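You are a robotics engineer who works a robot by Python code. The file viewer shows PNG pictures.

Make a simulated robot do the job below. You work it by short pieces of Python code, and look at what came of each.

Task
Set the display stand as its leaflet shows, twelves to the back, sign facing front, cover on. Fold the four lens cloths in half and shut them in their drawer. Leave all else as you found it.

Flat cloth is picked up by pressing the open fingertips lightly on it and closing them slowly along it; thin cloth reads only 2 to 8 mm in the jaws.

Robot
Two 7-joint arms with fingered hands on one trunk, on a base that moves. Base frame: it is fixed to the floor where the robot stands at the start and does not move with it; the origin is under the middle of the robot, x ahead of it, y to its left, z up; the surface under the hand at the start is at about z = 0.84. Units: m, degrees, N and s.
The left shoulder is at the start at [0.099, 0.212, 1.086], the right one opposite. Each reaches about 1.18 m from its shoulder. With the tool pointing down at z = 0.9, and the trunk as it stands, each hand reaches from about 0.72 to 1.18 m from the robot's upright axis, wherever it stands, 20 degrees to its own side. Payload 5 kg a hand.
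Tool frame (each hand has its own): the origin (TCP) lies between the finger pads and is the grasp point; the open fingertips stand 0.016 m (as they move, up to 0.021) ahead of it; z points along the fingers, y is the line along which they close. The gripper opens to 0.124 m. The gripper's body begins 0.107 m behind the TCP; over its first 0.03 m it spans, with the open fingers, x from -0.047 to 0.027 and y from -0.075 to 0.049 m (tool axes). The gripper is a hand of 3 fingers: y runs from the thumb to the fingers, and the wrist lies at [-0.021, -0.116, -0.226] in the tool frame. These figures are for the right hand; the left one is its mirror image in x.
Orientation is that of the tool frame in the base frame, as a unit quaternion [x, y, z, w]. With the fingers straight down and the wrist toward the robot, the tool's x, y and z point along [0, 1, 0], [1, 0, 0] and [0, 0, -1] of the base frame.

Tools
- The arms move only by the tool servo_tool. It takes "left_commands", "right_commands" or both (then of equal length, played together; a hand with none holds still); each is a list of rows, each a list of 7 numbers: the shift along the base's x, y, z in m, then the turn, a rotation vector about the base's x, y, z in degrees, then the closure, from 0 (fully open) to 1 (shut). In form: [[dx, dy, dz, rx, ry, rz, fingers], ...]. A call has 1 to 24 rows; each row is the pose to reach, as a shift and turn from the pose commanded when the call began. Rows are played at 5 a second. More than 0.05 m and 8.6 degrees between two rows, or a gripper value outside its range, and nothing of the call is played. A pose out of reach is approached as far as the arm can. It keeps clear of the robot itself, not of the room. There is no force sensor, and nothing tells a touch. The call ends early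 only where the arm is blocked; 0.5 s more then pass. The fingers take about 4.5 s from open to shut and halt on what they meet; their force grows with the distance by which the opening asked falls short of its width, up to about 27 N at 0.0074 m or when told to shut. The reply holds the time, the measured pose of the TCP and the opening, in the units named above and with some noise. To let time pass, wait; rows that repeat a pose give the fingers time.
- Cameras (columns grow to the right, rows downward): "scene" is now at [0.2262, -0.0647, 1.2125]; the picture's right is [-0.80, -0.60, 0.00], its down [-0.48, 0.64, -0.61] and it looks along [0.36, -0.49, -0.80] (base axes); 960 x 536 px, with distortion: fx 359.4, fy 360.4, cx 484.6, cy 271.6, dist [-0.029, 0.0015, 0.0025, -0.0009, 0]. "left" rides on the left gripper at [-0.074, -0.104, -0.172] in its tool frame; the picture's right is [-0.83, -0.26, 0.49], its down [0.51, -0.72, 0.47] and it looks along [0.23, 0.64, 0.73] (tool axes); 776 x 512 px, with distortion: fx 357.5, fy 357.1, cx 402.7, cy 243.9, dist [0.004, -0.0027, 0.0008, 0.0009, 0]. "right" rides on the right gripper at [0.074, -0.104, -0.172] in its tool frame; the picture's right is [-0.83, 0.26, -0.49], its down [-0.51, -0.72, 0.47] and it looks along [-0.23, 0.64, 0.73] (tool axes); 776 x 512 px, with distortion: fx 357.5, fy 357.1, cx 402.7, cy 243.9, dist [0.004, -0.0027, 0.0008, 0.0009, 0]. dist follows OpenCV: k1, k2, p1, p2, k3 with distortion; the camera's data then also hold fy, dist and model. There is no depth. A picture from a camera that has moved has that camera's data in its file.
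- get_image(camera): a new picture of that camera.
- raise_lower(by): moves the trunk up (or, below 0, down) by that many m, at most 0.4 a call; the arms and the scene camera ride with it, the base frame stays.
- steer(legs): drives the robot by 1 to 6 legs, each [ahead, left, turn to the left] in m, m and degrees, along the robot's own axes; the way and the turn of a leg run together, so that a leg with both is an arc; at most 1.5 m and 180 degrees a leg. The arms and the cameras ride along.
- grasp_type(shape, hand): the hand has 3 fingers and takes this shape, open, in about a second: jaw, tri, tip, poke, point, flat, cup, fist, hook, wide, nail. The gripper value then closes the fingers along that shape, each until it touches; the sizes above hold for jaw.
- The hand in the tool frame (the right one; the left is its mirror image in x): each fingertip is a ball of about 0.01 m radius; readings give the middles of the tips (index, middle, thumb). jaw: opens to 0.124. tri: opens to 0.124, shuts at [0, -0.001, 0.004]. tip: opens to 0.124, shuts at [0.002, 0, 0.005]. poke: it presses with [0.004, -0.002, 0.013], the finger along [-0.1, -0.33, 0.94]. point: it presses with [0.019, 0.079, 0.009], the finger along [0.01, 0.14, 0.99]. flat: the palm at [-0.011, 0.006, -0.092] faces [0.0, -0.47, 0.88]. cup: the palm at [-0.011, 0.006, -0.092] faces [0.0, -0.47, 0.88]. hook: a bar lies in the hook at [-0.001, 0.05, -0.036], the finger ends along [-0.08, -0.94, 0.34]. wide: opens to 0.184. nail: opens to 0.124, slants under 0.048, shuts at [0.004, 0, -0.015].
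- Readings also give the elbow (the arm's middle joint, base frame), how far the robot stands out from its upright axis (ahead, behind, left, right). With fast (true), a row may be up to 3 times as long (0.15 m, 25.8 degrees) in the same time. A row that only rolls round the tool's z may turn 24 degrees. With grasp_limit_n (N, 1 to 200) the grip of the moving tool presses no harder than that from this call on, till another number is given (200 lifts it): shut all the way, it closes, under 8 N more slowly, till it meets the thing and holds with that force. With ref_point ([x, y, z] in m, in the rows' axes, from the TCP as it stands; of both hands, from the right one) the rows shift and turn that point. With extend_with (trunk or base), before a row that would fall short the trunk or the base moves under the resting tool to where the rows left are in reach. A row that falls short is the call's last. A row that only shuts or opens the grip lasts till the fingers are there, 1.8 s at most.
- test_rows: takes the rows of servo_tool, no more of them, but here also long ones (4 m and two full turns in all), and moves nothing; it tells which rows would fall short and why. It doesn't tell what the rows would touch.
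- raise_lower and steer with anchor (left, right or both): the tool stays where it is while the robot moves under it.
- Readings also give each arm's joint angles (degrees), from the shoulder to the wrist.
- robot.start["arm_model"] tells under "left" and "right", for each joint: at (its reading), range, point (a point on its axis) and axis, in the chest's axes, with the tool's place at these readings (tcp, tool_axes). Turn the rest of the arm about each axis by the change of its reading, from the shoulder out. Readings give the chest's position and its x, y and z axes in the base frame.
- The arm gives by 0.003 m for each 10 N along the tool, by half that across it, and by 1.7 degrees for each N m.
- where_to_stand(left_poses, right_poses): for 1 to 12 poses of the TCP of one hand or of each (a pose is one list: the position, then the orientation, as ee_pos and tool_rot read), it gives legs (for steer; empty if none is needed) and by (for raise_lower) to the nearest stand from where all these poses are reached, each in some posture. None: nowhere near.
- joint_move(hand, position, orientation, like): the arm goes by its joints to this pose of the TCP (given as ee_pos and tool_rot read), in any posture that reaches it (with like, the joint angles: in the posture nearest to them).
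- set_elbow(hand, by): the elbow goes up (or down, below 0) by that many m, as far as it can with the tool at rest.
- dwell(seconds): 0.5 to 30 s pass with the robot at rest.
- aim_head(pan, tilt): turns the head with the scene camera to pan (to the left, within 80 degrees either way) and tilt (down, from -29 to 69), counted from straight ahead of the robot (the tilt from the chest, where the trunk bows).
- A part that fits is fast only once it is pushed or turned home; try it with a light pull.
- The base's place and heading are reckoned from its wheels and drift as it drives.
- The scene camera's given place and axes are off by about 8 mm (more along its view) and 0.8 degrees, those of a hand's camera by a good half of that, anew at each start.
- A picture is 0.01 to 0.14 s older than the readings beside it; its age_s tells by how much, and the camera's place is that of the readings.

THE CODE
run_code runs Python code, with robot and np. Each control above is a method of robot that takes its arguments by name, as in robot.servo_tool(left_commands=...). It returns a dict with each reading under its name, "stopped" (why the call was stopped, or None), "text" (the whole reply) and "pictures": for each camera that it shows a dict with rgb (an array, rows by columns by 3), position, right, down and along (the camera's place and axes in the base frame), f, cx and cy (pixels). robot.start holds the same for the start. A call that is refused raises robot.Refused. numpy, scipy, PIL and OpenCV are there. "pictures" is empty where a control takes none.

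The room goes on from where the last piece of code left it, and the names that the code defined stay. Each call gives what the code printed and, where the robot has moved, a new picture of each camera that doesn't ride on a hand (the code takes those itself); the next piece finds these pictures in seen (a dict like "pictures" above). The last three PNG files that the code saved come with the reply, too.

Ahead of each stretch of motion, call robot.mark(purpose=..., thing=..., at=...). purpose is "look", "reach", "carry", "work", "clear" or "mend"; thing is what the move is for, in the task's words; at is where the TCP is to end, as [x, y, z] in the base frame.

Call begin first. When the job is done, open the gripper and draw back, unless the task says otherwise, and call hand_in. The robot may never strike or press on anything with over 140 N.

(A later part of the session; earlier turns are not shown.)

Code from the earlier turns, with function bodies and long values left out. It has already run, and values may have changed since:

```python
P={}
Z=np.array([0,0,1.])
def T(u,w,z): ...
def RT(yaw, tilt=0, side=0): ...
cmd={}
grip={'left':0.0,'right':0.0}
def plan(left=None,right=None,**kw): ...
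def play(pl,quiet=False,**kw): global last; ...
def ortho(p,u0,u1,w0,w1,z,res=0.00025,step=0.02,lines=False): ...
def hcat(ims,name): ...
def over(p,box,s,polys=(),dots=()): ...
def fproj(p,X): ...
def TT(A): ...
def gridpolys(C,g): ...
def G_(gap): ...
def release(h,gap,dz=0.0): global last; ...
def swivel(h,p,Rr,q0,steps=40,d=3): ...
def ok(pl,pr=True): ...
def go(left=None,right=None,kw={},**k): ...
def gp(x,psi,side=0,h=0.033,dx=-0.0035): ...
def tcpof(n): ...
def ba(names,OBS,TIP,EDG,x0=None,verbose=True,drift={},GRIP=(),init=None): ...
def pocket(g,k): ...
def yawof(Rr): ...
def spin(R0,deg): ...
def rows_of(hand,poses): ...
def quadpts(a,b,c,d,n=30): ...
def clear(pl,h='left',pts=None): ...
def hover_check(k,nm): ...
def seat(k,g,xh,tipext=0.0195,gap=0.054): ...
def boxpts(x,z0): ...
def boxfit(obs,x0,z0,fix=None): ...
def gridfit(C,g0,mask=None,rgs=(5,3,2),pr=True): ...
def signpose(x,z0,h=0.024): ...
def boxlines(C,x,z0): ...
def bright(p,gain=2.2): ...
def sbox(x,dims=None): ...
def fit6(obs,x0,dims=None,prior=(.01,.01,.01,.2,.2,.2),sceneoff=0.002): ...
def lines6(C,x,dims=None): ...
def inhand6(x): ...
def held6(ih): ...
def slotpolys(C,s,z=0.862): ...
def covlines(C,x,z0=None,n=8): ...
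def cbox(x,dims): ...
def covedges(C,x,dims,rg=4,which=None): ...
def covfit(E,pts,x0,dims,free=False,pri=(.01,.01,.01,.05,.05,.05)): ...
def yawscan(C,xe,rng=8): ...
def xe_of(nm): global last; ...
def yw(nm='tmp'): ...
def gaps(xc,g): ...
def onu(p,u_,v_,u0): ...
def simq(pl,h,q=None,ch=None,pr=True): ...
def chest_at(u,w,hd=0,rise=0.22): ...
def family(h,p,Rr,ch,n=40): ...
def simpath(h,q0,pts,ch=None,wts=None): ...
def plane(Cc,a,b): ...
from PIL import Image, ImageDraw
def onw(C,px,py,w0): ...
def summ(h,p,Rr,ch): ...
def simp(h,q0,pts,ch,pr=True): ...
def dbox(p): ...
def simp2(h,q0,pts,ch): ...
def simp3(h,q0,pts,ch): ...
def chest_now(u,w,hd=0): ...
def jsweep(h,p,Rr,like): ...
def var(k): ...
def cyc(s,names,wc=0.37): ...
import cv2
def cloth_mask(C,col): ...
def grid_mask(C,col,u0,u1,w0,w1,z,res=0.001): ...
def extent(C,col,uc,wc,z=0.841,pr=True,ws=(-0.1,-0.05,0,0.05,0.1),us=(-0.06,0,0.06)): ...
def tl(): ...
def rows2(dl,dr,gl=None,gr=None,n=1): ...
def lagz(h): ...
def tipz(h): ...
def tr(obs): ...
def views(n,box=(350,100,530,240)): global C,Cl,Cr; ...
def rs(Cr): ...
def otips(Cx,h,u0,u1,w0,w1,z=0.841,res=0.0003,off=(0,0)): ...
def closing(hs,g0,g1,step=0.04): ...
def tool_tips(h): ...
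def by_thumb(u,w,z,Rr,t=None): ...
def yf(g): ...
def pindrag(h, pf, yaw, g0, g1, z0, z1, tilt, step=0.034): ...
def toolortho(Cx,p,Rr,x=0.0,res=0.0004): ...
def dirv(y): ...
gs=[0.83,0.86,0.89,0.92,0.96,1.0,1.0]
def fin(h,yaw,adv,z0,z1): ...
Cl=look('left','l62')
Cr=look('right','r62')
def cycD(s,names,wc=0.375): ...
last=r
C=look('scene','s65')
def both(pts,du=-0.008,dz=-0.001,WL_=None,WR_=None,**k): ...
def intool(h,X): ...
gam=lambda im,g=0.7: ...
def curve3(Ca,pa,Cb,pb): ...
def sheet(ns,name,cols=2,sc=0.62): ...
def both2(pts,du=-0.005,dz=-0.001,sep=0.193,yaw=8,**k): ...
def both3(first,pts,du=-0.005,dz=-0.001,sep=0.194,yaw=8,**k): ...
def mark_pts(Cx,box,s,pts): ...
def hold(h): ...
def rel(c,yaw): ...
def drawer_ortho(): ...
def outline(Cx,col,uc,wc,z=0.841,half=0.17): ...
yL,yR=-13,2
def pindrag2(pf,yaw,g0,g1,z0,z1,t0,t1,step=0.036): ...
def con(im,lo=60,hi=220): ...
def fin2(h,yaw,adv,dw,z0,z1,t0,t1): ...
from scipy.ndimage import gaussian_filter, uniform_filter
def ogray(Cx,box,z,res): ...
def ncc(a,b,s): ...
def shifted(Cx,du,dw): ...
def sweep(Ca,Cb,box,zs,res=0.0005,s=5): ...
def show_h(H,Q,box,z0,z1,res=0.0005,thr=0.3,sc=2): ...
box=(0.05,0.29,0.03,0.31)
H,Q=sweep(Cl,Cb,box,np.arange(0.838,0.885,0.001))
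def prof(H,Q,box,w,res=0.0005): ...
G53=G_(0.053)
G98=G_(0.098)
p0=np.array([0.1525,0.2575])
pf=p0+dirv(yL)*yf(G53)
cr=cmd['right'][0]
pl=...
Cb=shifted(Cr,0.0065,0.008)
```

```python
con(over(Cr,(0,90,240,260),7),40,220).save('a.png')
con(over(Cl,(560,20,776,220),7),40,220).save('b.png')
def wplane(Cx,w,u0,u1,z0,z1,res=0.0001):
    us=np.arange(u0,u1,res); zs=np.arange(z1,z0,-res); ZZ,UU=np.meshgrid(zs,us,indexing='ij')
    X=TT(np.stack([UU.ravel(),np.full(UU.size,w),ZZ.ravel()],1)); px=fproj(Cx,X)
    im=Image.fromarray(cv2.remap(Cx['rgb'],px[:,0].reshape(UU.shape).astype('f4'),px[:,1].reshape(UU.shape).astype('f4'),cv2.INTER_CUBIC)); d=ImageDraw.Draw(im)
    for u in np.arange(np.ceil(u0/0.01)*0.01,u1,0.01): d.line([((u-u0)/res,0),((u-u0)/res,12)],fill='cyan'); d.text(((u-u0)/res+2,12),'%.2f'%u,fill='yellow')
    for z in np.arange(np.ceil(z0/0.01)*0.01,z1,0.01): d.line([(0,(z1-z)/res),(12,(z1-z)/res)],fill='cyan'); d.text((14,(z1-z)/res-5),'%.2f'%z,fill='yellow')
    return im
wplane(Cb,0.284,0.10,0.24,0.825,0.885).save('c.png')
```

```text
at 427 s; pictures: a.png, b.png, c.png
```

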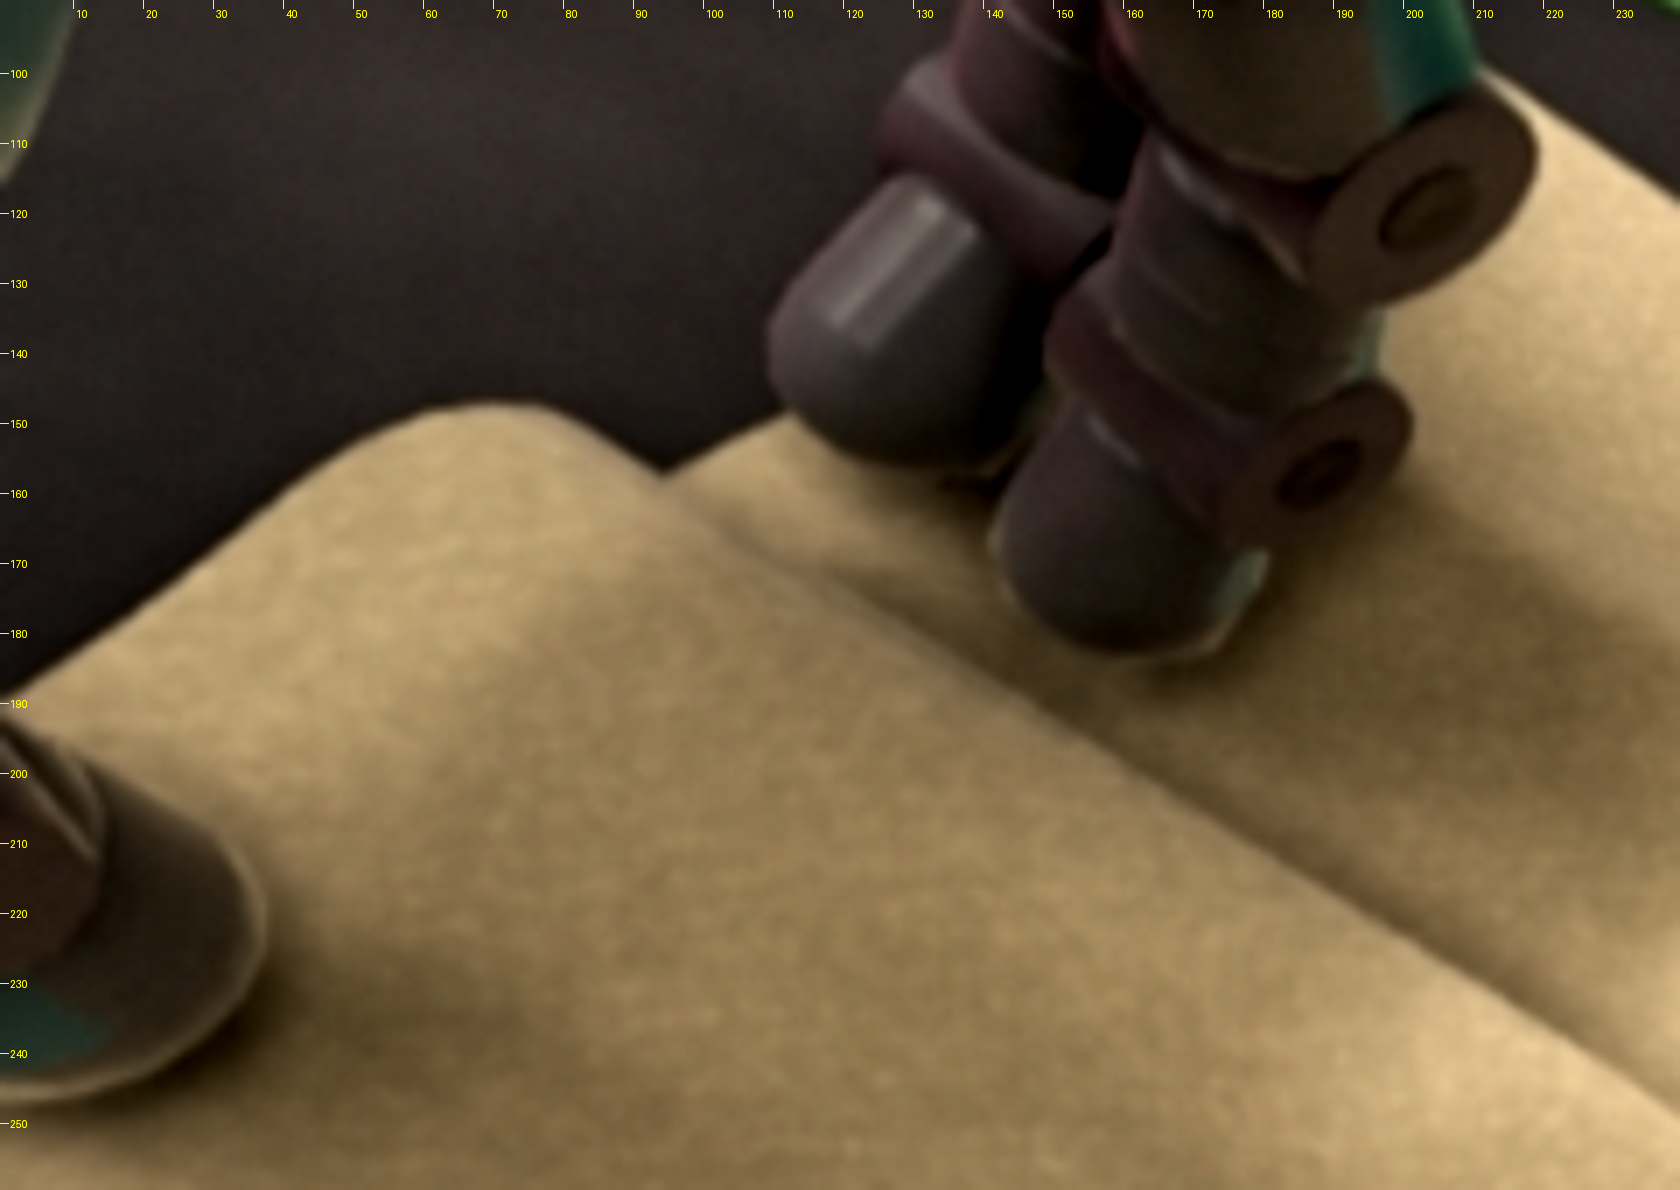

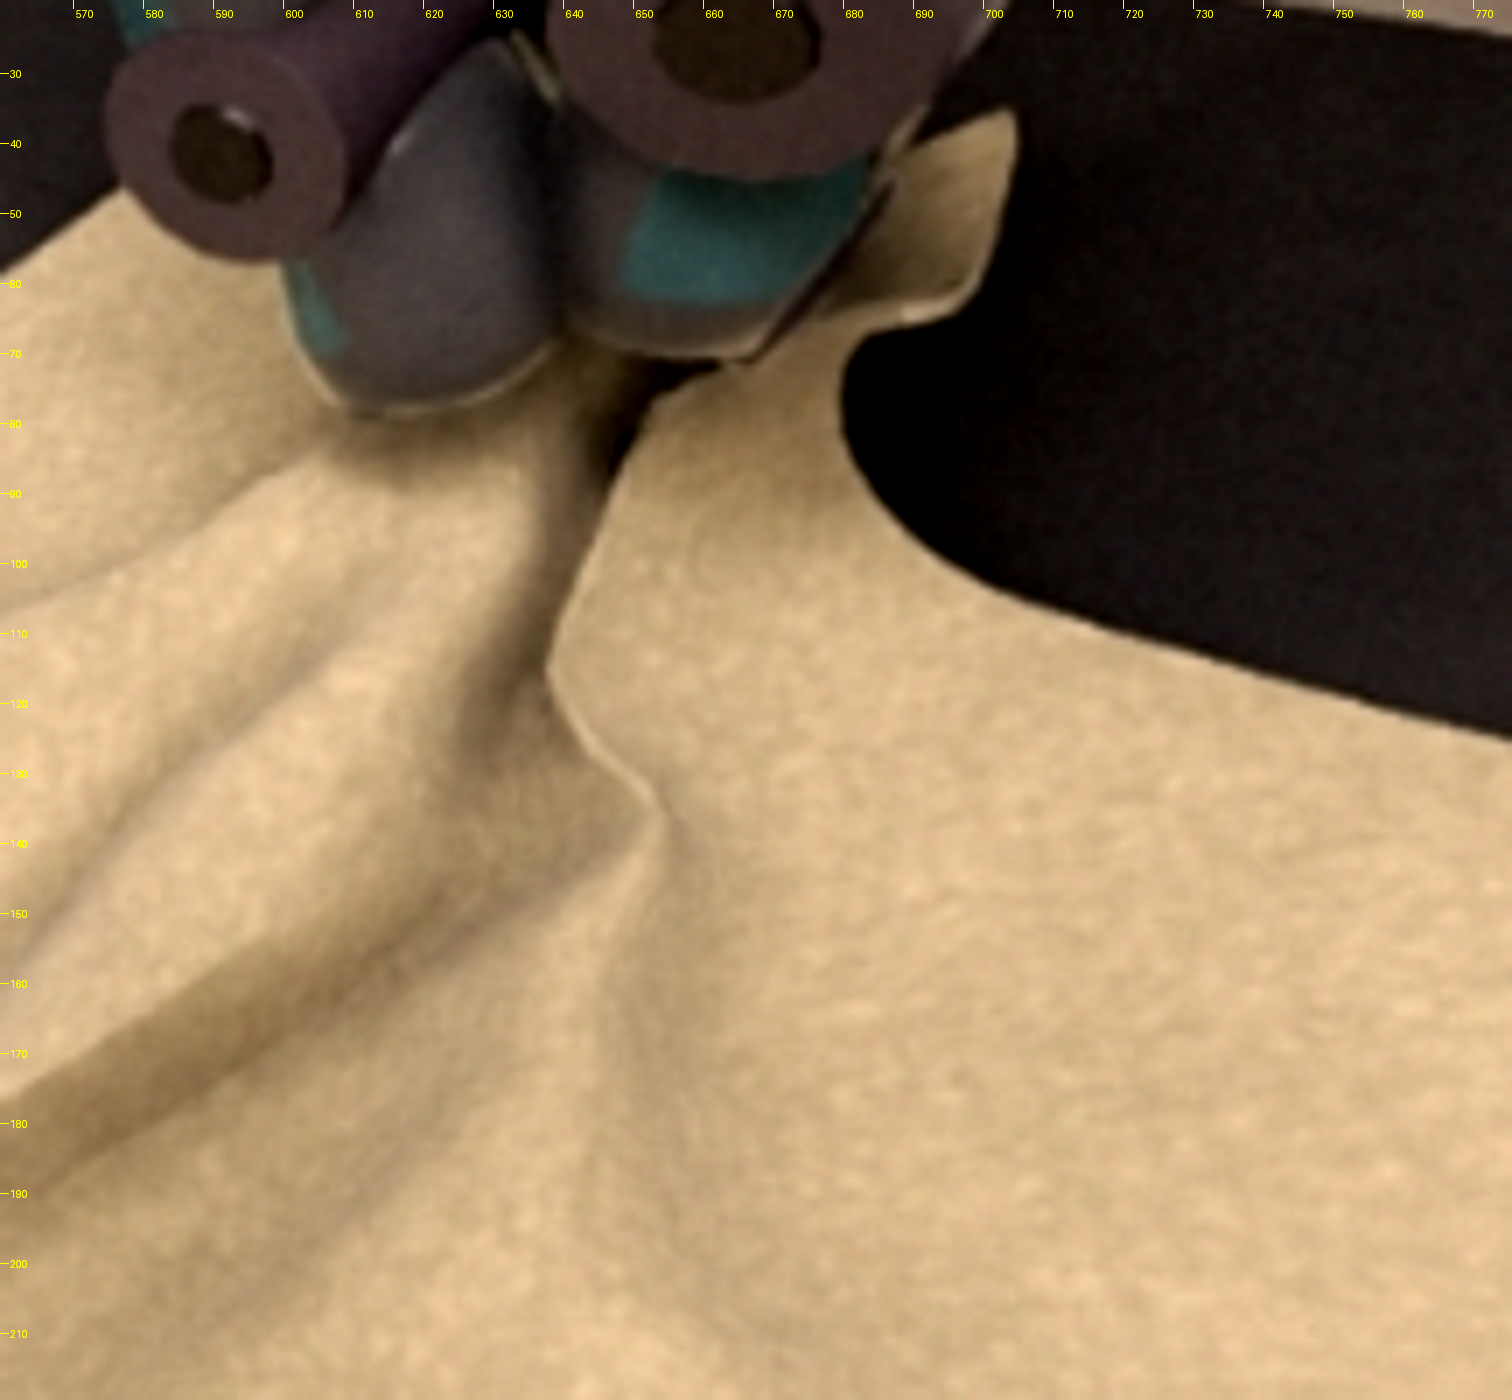

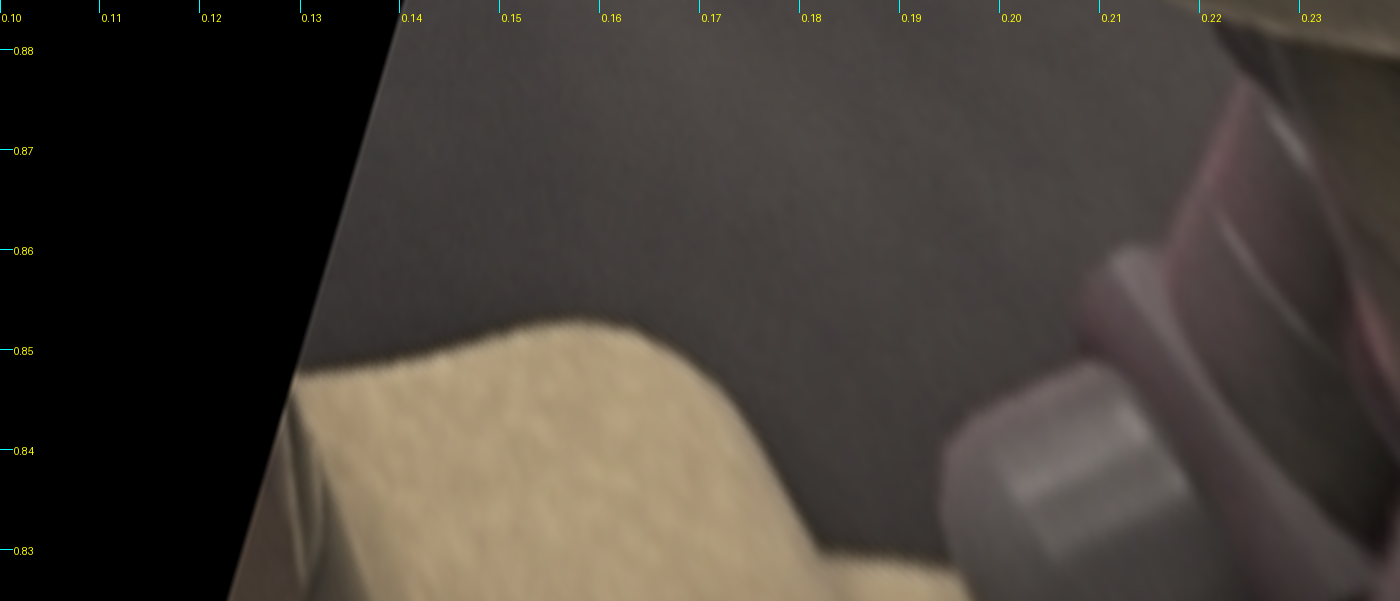

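```python
import inspect
tl()
print(grip, G53, G98, pf)
```

```text
left lag mm [-0.4  1.4  3.2] z 0.8547 gap 0.0518 rot [ 0.1 -0.1 -0.1] tips [[0.1852, 0.2418, 0.8501], [0.1909, 0.2666, 0.8514], [0.1173, 0.2681, 0.8504]]
right lag mm [-0.9  0.8  1.5] z 0.8873 gap 0.0 rot [ 0.1 -0.3  0. ] tips [[0.1572, 0.0737, 0.8815], [0.156, 0.0498, 0.8827], [0.1439, 0.0634, 0.8831]]
{'left': 0.5742971887550201, 'right': 1.0} 0.5742971887550201 0.21285140562248991 [0.18672376 0.24959882]
at 427 s; pictures: none, as the robot has not moved
```

```python
views(96)
```

```text
at 429 s; pictures: a.png, b.png
```

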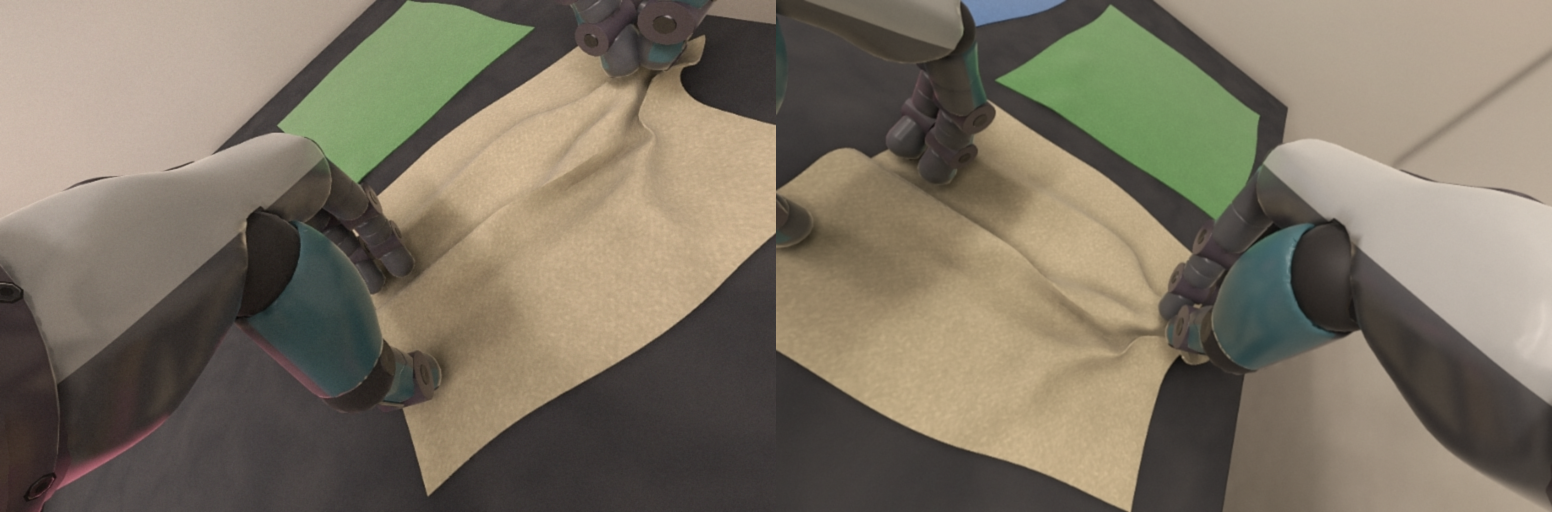

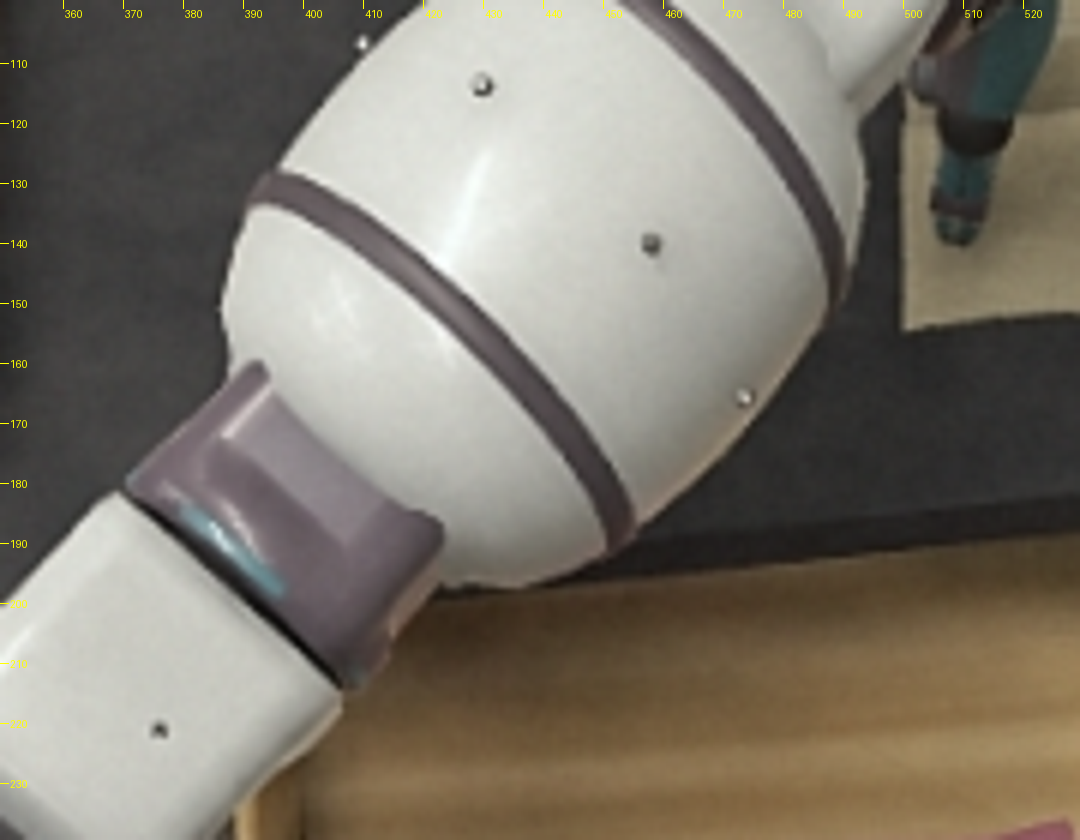

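```python
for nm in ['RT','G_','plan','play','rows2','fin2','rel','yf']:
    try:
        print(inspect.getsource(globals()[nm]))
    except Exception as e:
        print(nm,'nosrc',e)
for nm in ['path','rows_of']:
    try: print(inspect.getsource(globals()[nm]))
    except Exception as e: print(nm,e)
Image.fromarray(C['rgb']).resize((1440,804)).save('a.png')
a=ortho(Cl,0.0,0.32,0.0,0.33,0.842,res=0.0005); b=ortho(rs(Cr),0.0,0.32,0.0,0.33,0.842,res=0.0005)
hcat([a,b],'b')
```

```text
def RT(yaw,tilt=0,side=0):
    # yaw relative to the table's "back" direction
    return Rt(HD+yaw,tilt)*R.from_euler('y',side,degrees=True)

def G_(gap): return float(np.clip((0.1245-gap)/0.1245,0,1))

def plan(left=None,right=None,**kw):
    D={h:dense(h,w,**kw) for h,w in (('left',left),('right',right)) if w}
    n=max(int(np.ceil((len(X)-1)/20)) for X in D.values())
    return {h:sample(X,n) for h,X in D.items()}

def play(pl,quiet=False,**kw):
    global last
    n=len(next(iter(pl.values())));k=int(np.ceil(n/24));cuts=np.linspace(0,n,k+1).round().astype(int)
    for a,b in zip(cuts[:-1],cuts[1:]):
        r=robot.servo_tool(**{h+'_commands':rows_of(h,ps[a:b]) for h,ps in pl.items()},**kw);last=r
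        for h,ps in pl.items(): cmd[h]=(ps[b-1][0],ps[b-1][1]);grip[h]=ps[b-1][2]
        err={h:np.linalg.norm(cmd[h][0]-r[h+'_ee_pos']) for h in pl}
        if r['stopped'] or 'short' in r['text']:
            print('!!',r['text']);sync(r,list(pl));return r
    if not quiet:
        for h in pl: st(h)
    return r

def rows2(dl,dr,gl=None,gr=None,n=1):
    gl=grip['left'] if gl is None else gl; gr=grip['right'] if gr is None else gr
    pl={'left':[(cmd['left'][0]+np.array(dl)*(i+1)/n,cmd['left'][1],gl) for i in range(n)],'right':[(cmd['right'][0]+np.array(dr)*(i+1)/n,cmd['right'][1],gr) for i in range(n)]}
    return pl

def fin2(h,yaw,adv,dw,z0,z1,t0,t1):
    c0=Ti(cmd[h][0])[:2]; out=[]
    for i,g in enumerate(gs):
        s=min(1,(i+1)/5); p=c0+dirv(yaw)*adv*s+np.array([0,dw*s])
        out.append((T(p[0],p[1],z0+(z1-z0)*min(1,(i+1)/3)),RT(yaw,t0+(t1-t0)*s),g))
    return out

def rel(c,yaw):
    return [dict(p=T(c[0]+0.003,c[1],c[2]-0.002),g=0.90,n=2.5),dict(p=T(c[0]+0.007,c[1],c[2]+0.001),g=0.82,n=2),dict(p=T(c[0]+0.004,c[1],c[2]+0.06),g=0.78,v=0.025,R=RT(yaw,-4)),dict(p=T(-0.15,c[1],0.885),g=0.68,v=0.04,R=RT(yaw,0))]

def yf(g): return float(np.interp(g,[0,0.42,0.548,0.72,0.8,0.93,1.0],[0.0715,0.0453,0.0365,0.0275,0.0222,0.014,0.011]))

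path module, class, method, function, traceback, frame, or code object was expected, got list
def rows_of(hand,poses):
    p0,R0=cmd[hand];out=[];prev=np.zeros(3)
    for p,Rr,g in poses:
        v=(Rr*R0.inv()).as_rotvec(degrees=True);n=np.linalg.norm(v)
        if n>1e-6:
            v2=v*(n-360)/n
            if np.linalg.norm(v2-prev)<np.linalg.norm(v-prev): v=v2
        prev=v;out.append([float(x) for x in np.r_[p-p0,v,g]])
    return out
at 429 s; pictures: a.png, b.png
```

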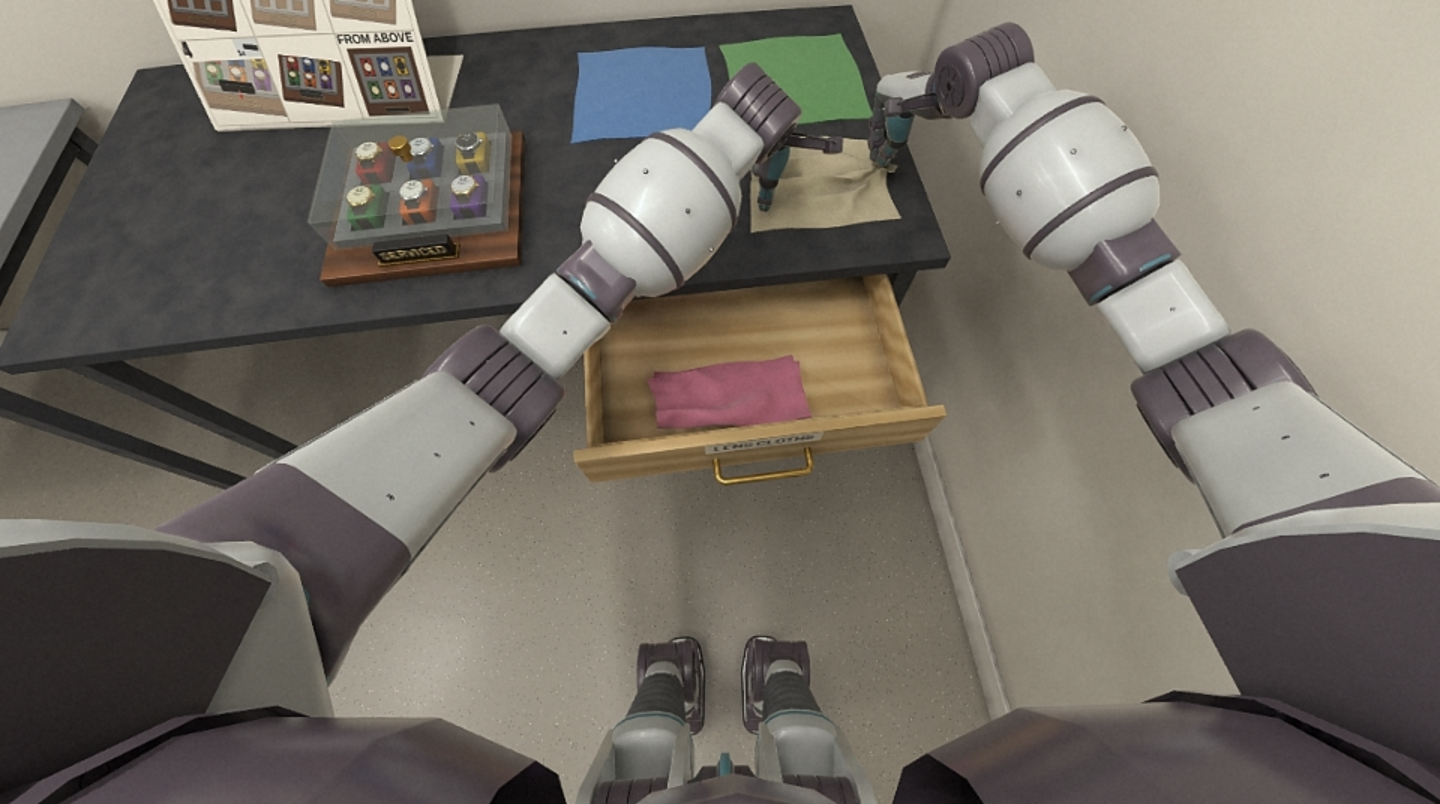

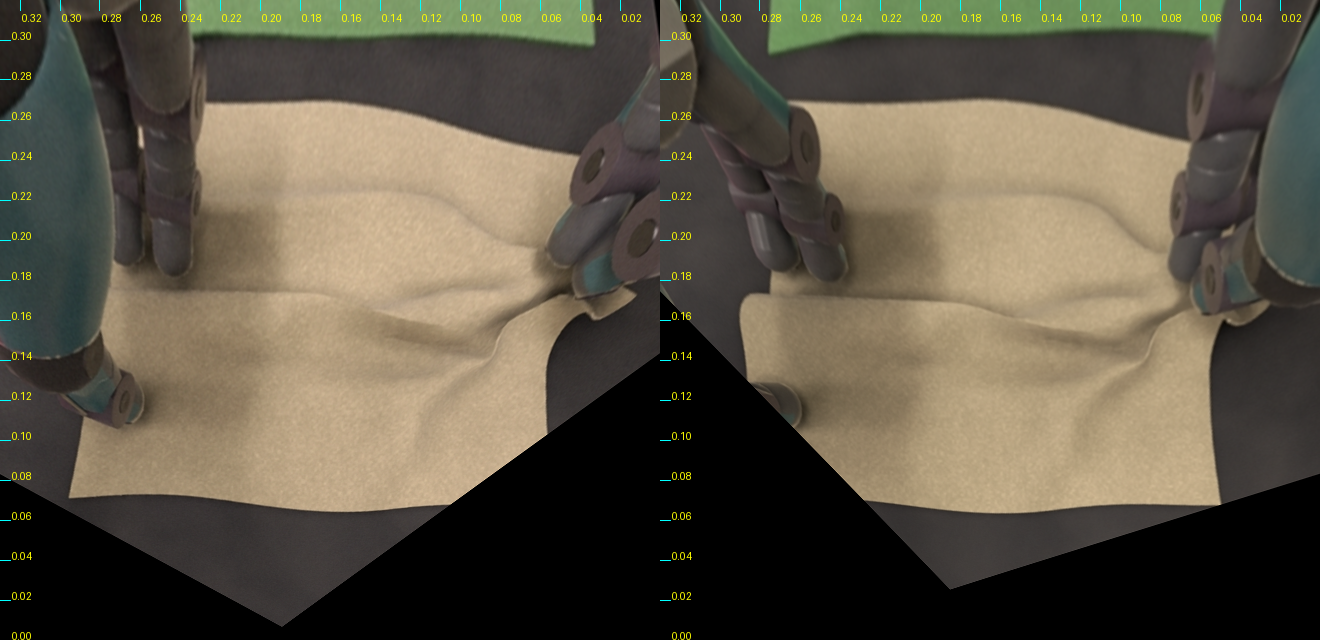

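```python
import linecache
fn=pindrag2.__code__.co_filename
ks=[k for k in linecache.cache if k[:5]==fn[:5]]
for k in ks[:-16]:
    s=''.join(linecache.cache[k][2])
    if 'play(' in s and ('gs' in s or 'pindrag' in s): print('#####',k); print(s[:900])
print(gs)
ims=[]
for n in (91,92,93,94):
    a=over(P['r%d'%n],(0,40,480,400),1); b=over(P['l%d'%n],(296,20,776,380),1)
    im=Image.new('RGB',(480,720)); im.paste(a,(0,0)); im.paste(b,(0,360)); ims.append(im)
hcat(ims,'a')
```

```text
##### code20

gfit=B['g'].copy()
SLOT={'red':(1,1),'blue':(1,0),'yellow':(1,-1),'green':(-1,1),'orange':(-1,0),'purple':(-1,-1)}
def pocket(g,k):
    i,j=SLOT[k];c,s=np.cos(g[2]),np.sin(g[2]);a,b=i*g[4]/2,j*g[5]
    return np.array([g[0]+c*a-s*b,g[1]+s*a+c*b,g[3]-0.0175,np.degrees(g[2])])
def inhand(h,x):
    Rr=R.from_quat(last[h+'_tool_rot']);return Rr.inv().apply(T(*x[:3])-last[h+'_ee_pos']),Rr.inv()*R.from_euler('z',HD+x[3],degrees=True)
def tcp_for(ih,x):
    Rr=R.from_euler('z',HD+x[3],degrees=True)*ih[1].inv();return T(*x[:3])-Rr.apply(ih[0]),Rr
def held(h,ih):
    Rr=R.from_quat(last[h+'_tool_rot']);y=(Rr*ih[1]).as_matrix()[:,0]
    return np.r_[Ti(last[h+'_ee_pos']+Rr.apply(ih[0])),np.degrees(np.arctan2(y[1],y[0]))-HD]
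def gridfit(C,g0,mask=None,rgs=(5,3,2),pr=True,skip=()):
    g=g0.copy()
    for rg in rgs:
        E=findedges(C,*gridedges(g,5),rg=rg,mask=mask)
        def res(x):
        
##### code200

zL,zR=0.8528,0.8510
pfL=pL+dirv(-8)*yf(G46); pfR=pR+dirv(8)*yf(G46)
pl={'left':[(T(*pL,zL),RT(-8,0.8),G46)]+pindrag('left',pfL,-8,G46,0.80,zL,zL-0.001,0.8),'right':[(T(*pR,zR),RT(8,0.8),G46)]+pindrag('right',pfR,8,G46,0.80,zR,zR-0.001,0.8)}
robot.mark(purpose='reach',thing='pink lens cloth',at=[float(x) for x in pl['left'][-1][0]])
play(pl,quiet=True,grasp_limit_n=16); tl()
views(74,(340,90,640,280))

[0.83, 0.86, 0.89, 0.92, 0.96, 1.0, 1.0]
at 429 s; pictures: a.png
```

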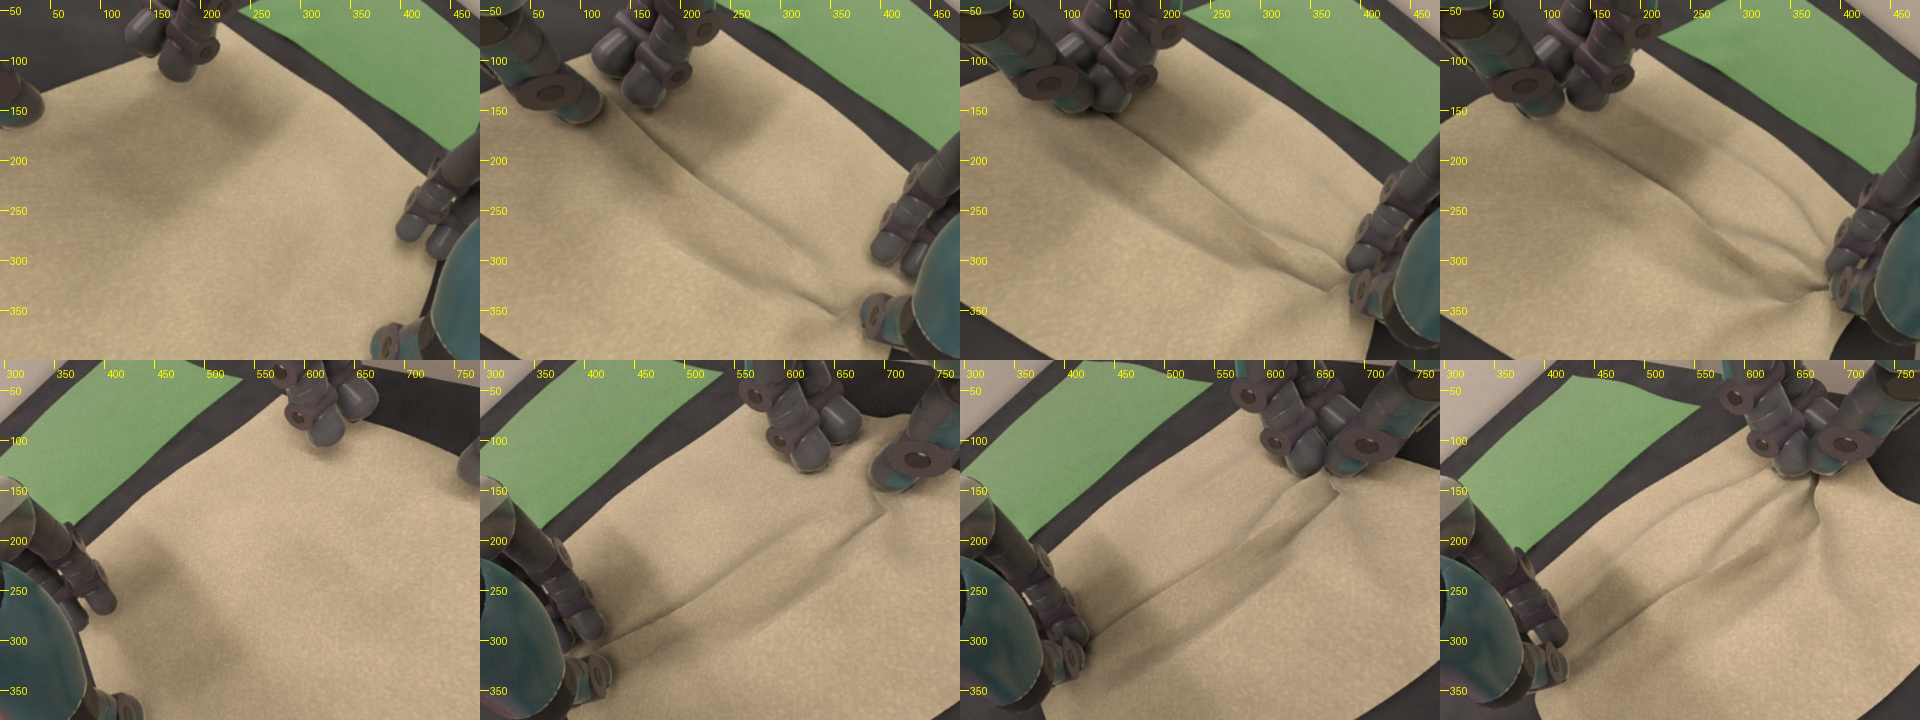

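```python
print(ks)
print([k for k in P.keys() if k[0]=='r'][-60:])
def sheet(ns,cam='r',box=(0,20,520,420),sc=0.75,cols=5,name='a'):
    ims=[]
    for n in ns:
        k='%s%d'%(cam,n)
        if k not in P: continue
        im=Image.fromarray(P[k]['rgb']).crop(box); im=im.resize((int(im.width*sc),int(im.height*sc)))
        ImageDraw.Draw(im).text((4,4),k,fill='yellow'); ims.append(im)
    w,h=ims[0].size; rows=(len(ims)+cols-1)//cols
    S=Image.new('RGB',(w*cols,h*rows))
    for i,im in enumerate(ims): S.paste(im,((i%cols)*w,(i//cols)*h))
    S.save(name+'.png')
sheet(range(52,72),name='a',box=(0,0,640,512),sc=0.6)
sheet(range(72,91),name='b',box=(0,0,640,512),sc=0.6)
```

```text
['code2', 'code20', 'code21', 'code22', 'code23', 'code24', 'code25', 'code26', 'code27', 'code28', 'code29', 'code200', 'code201', 'code202', 'code203', 'code204', 'code205', 'code206', 'code207', 'code208', 'code209', 'code210', 'code211', 'code212', 'code213', 'code214', 'code215', 'code216', 'code217', 'code218', 'code219', 'code220', 'code221', 'code222', 'code223', 'code224', 'code225', 'code226', 'code227', 'code228', 'code229', 'code230', 'code231', 'code232', 'code233', 'code234', 'code235', 'code236', 'code237', 'code238', 'code239', 'code240', 'code241']
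['r35', 'r37', 'r38', 'r39', 'r40', 'r41', 'r42', 'r43', 'r44', 'r45', 'r46', 'r47', 'r48', 'r49', 'r50', 'r51', 'r52', 'r53', 'r54', 'r55', 'r56', 'r57', 'r58', 'r59', 'r60', 'r61', 'r62', 'r63', 'r64', 'r66', 'r67', 'r68', 'r69', 'r70', 'r71', 'r72', 'r73', 'r74', 'r75', 'r76', 'r77', 'r78', 'r79', 'r80', 'r81', 'r82', 'r83', 'r84', 'r85', 'r86', 'r87', 'r88', 'r89', 'r90', 'r91', 'r92', 'r93', 'r94', 'r95', 'r96']
at 429 s; pictures: a.png, b.png
```

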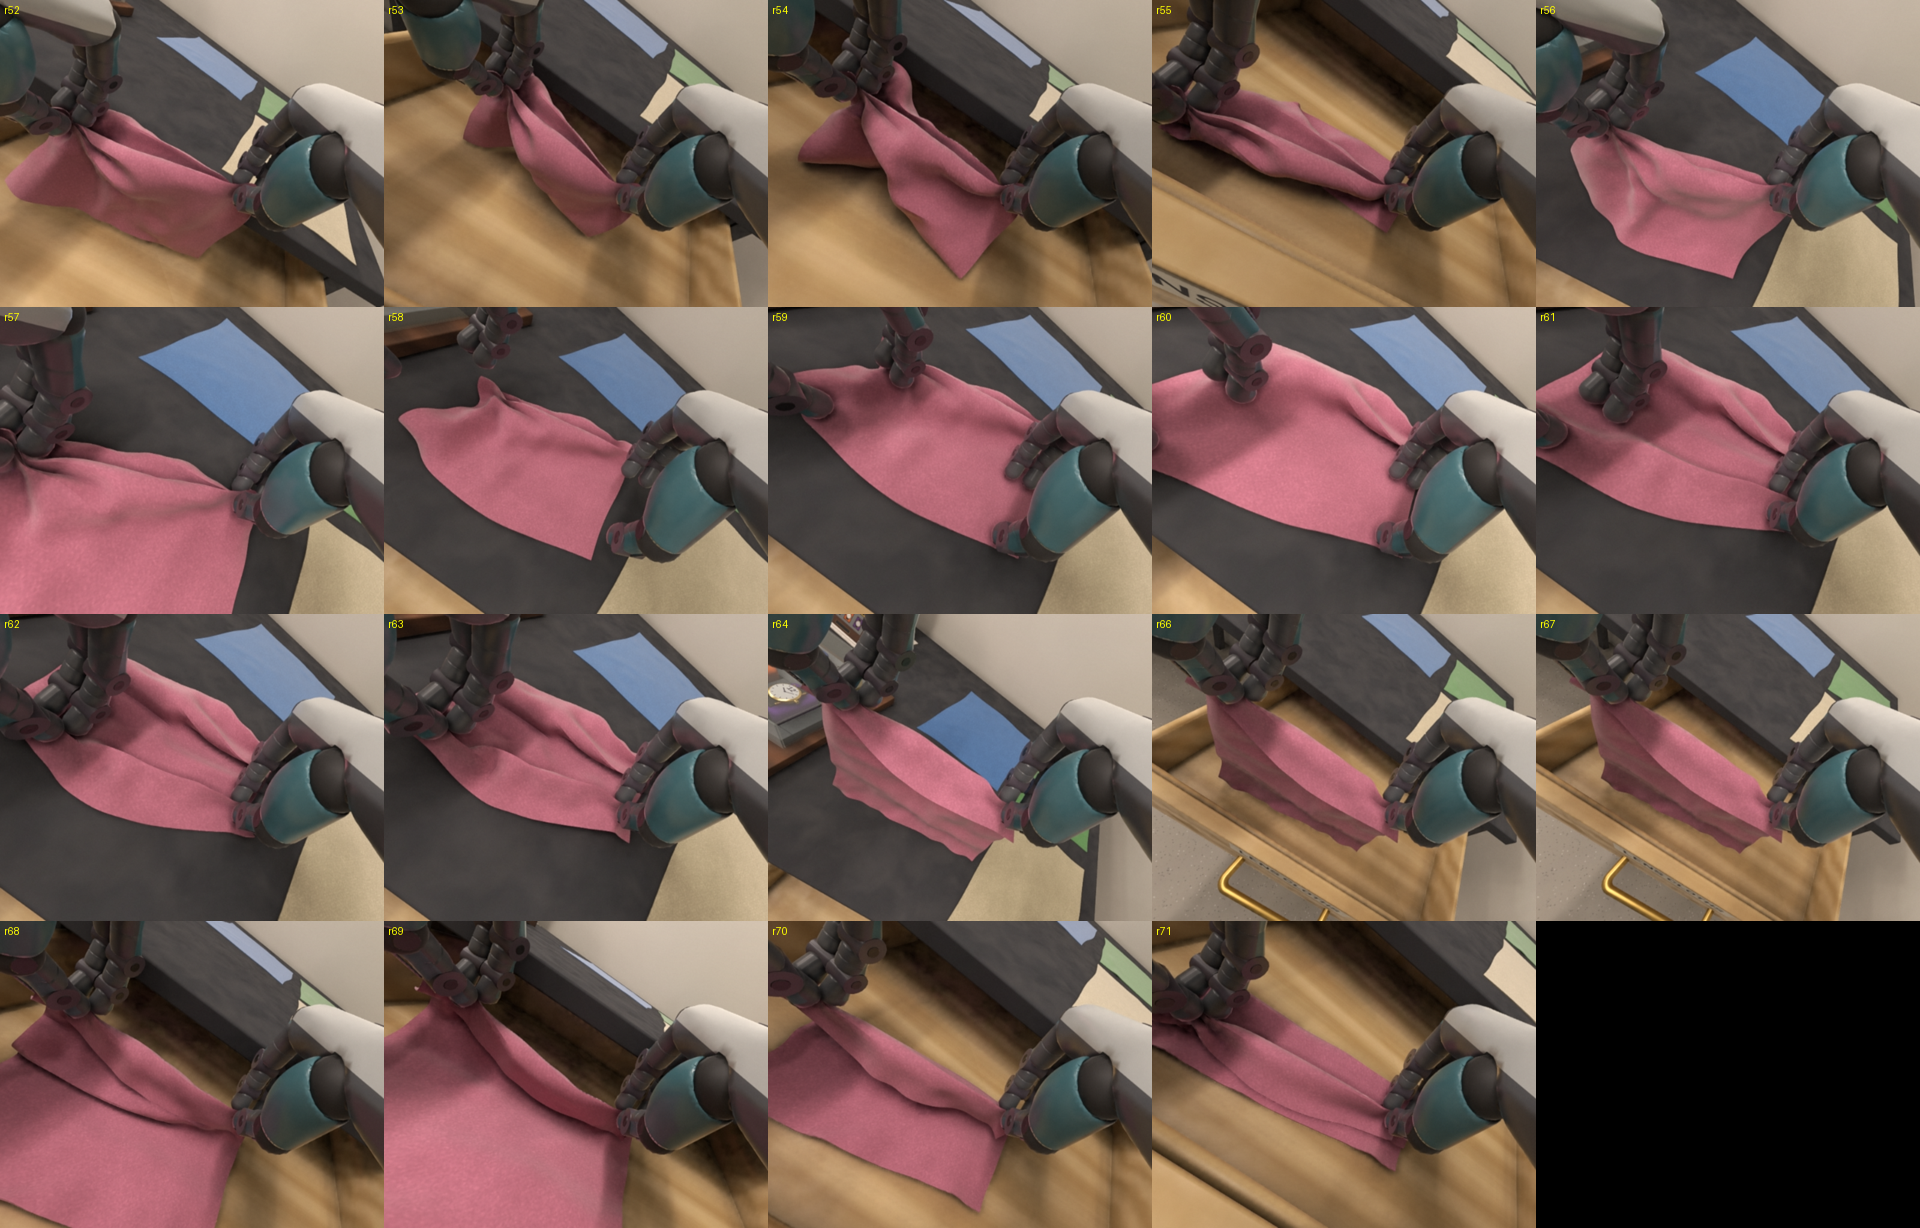

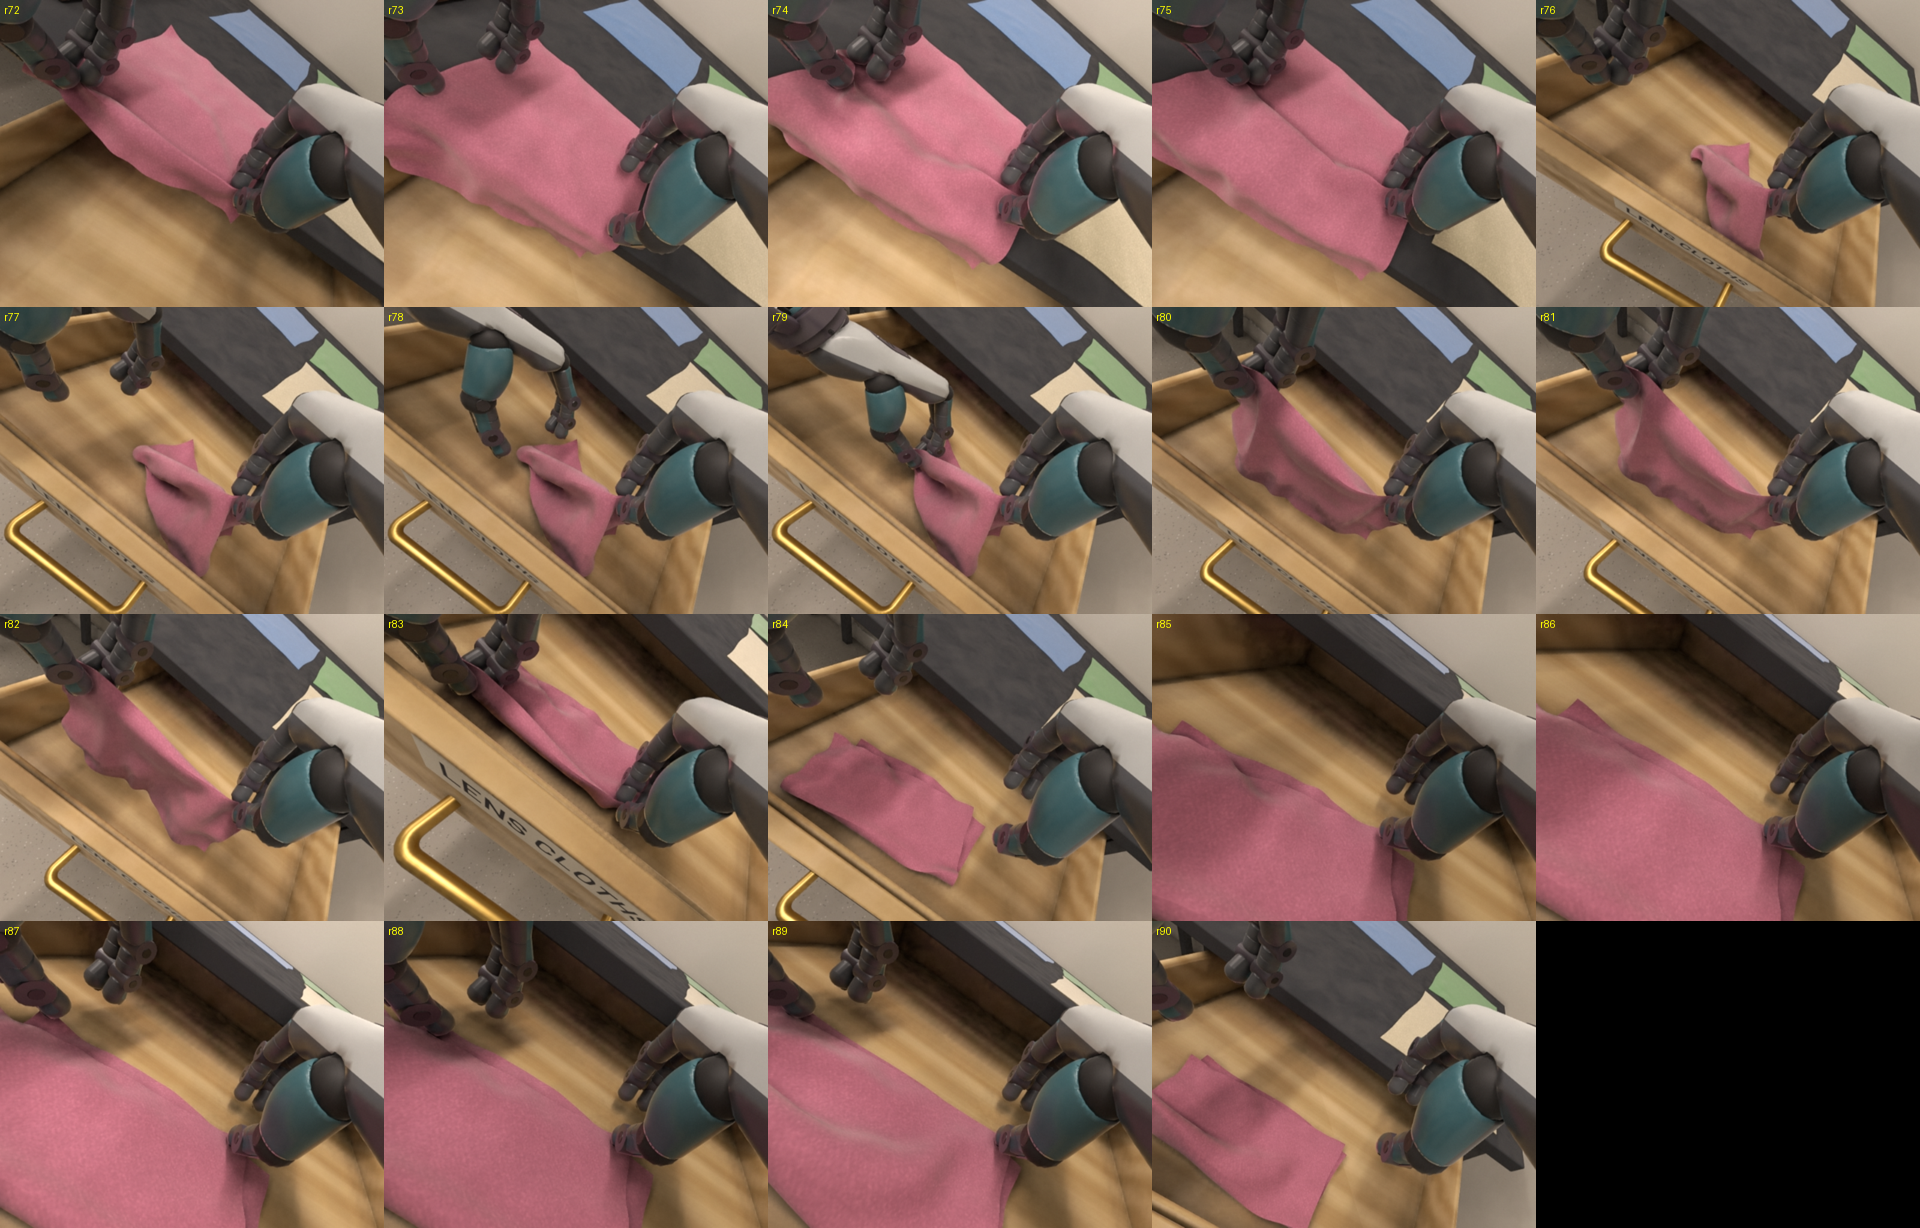

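```python
def zoom(k,box,s=3,g=1.2):
    im=gam(Image.fromarray(P[k]['rgb']).crop(box).resize(((box[2]-box[0])*s,(box[3]-box[1])*s),Image.BICUBIC),g); ImageDraw.Draw(im).text((4,4),k,fill='yellow'); return im
def grid(ims,cols,name):
    w,h=ims[0].size; rows=(len(ims)+cols-1)//cols; S=Image.new('RGB',(w*cols,h*rows))
    for i,im in enumerate(ims): S.paste(im,((i%cols)*w,(i//cols)*h))
    S.save(name+'.png')
grid([zoom(k,(30,60,240,220)) for k in ('r74','r75','r96','r92','r93','r94')],3,'a')
grid([zoom(k,(566,20,776,200)) for k in ('l74','l75','l96','l92','l93','l94')],3,'b')
sheet(range(45,53),name='c',box=(0,0,640,512),sc=0.7,cols=4)
```

```text
at 429 s; pictures: a.png, b.png, c.png
```

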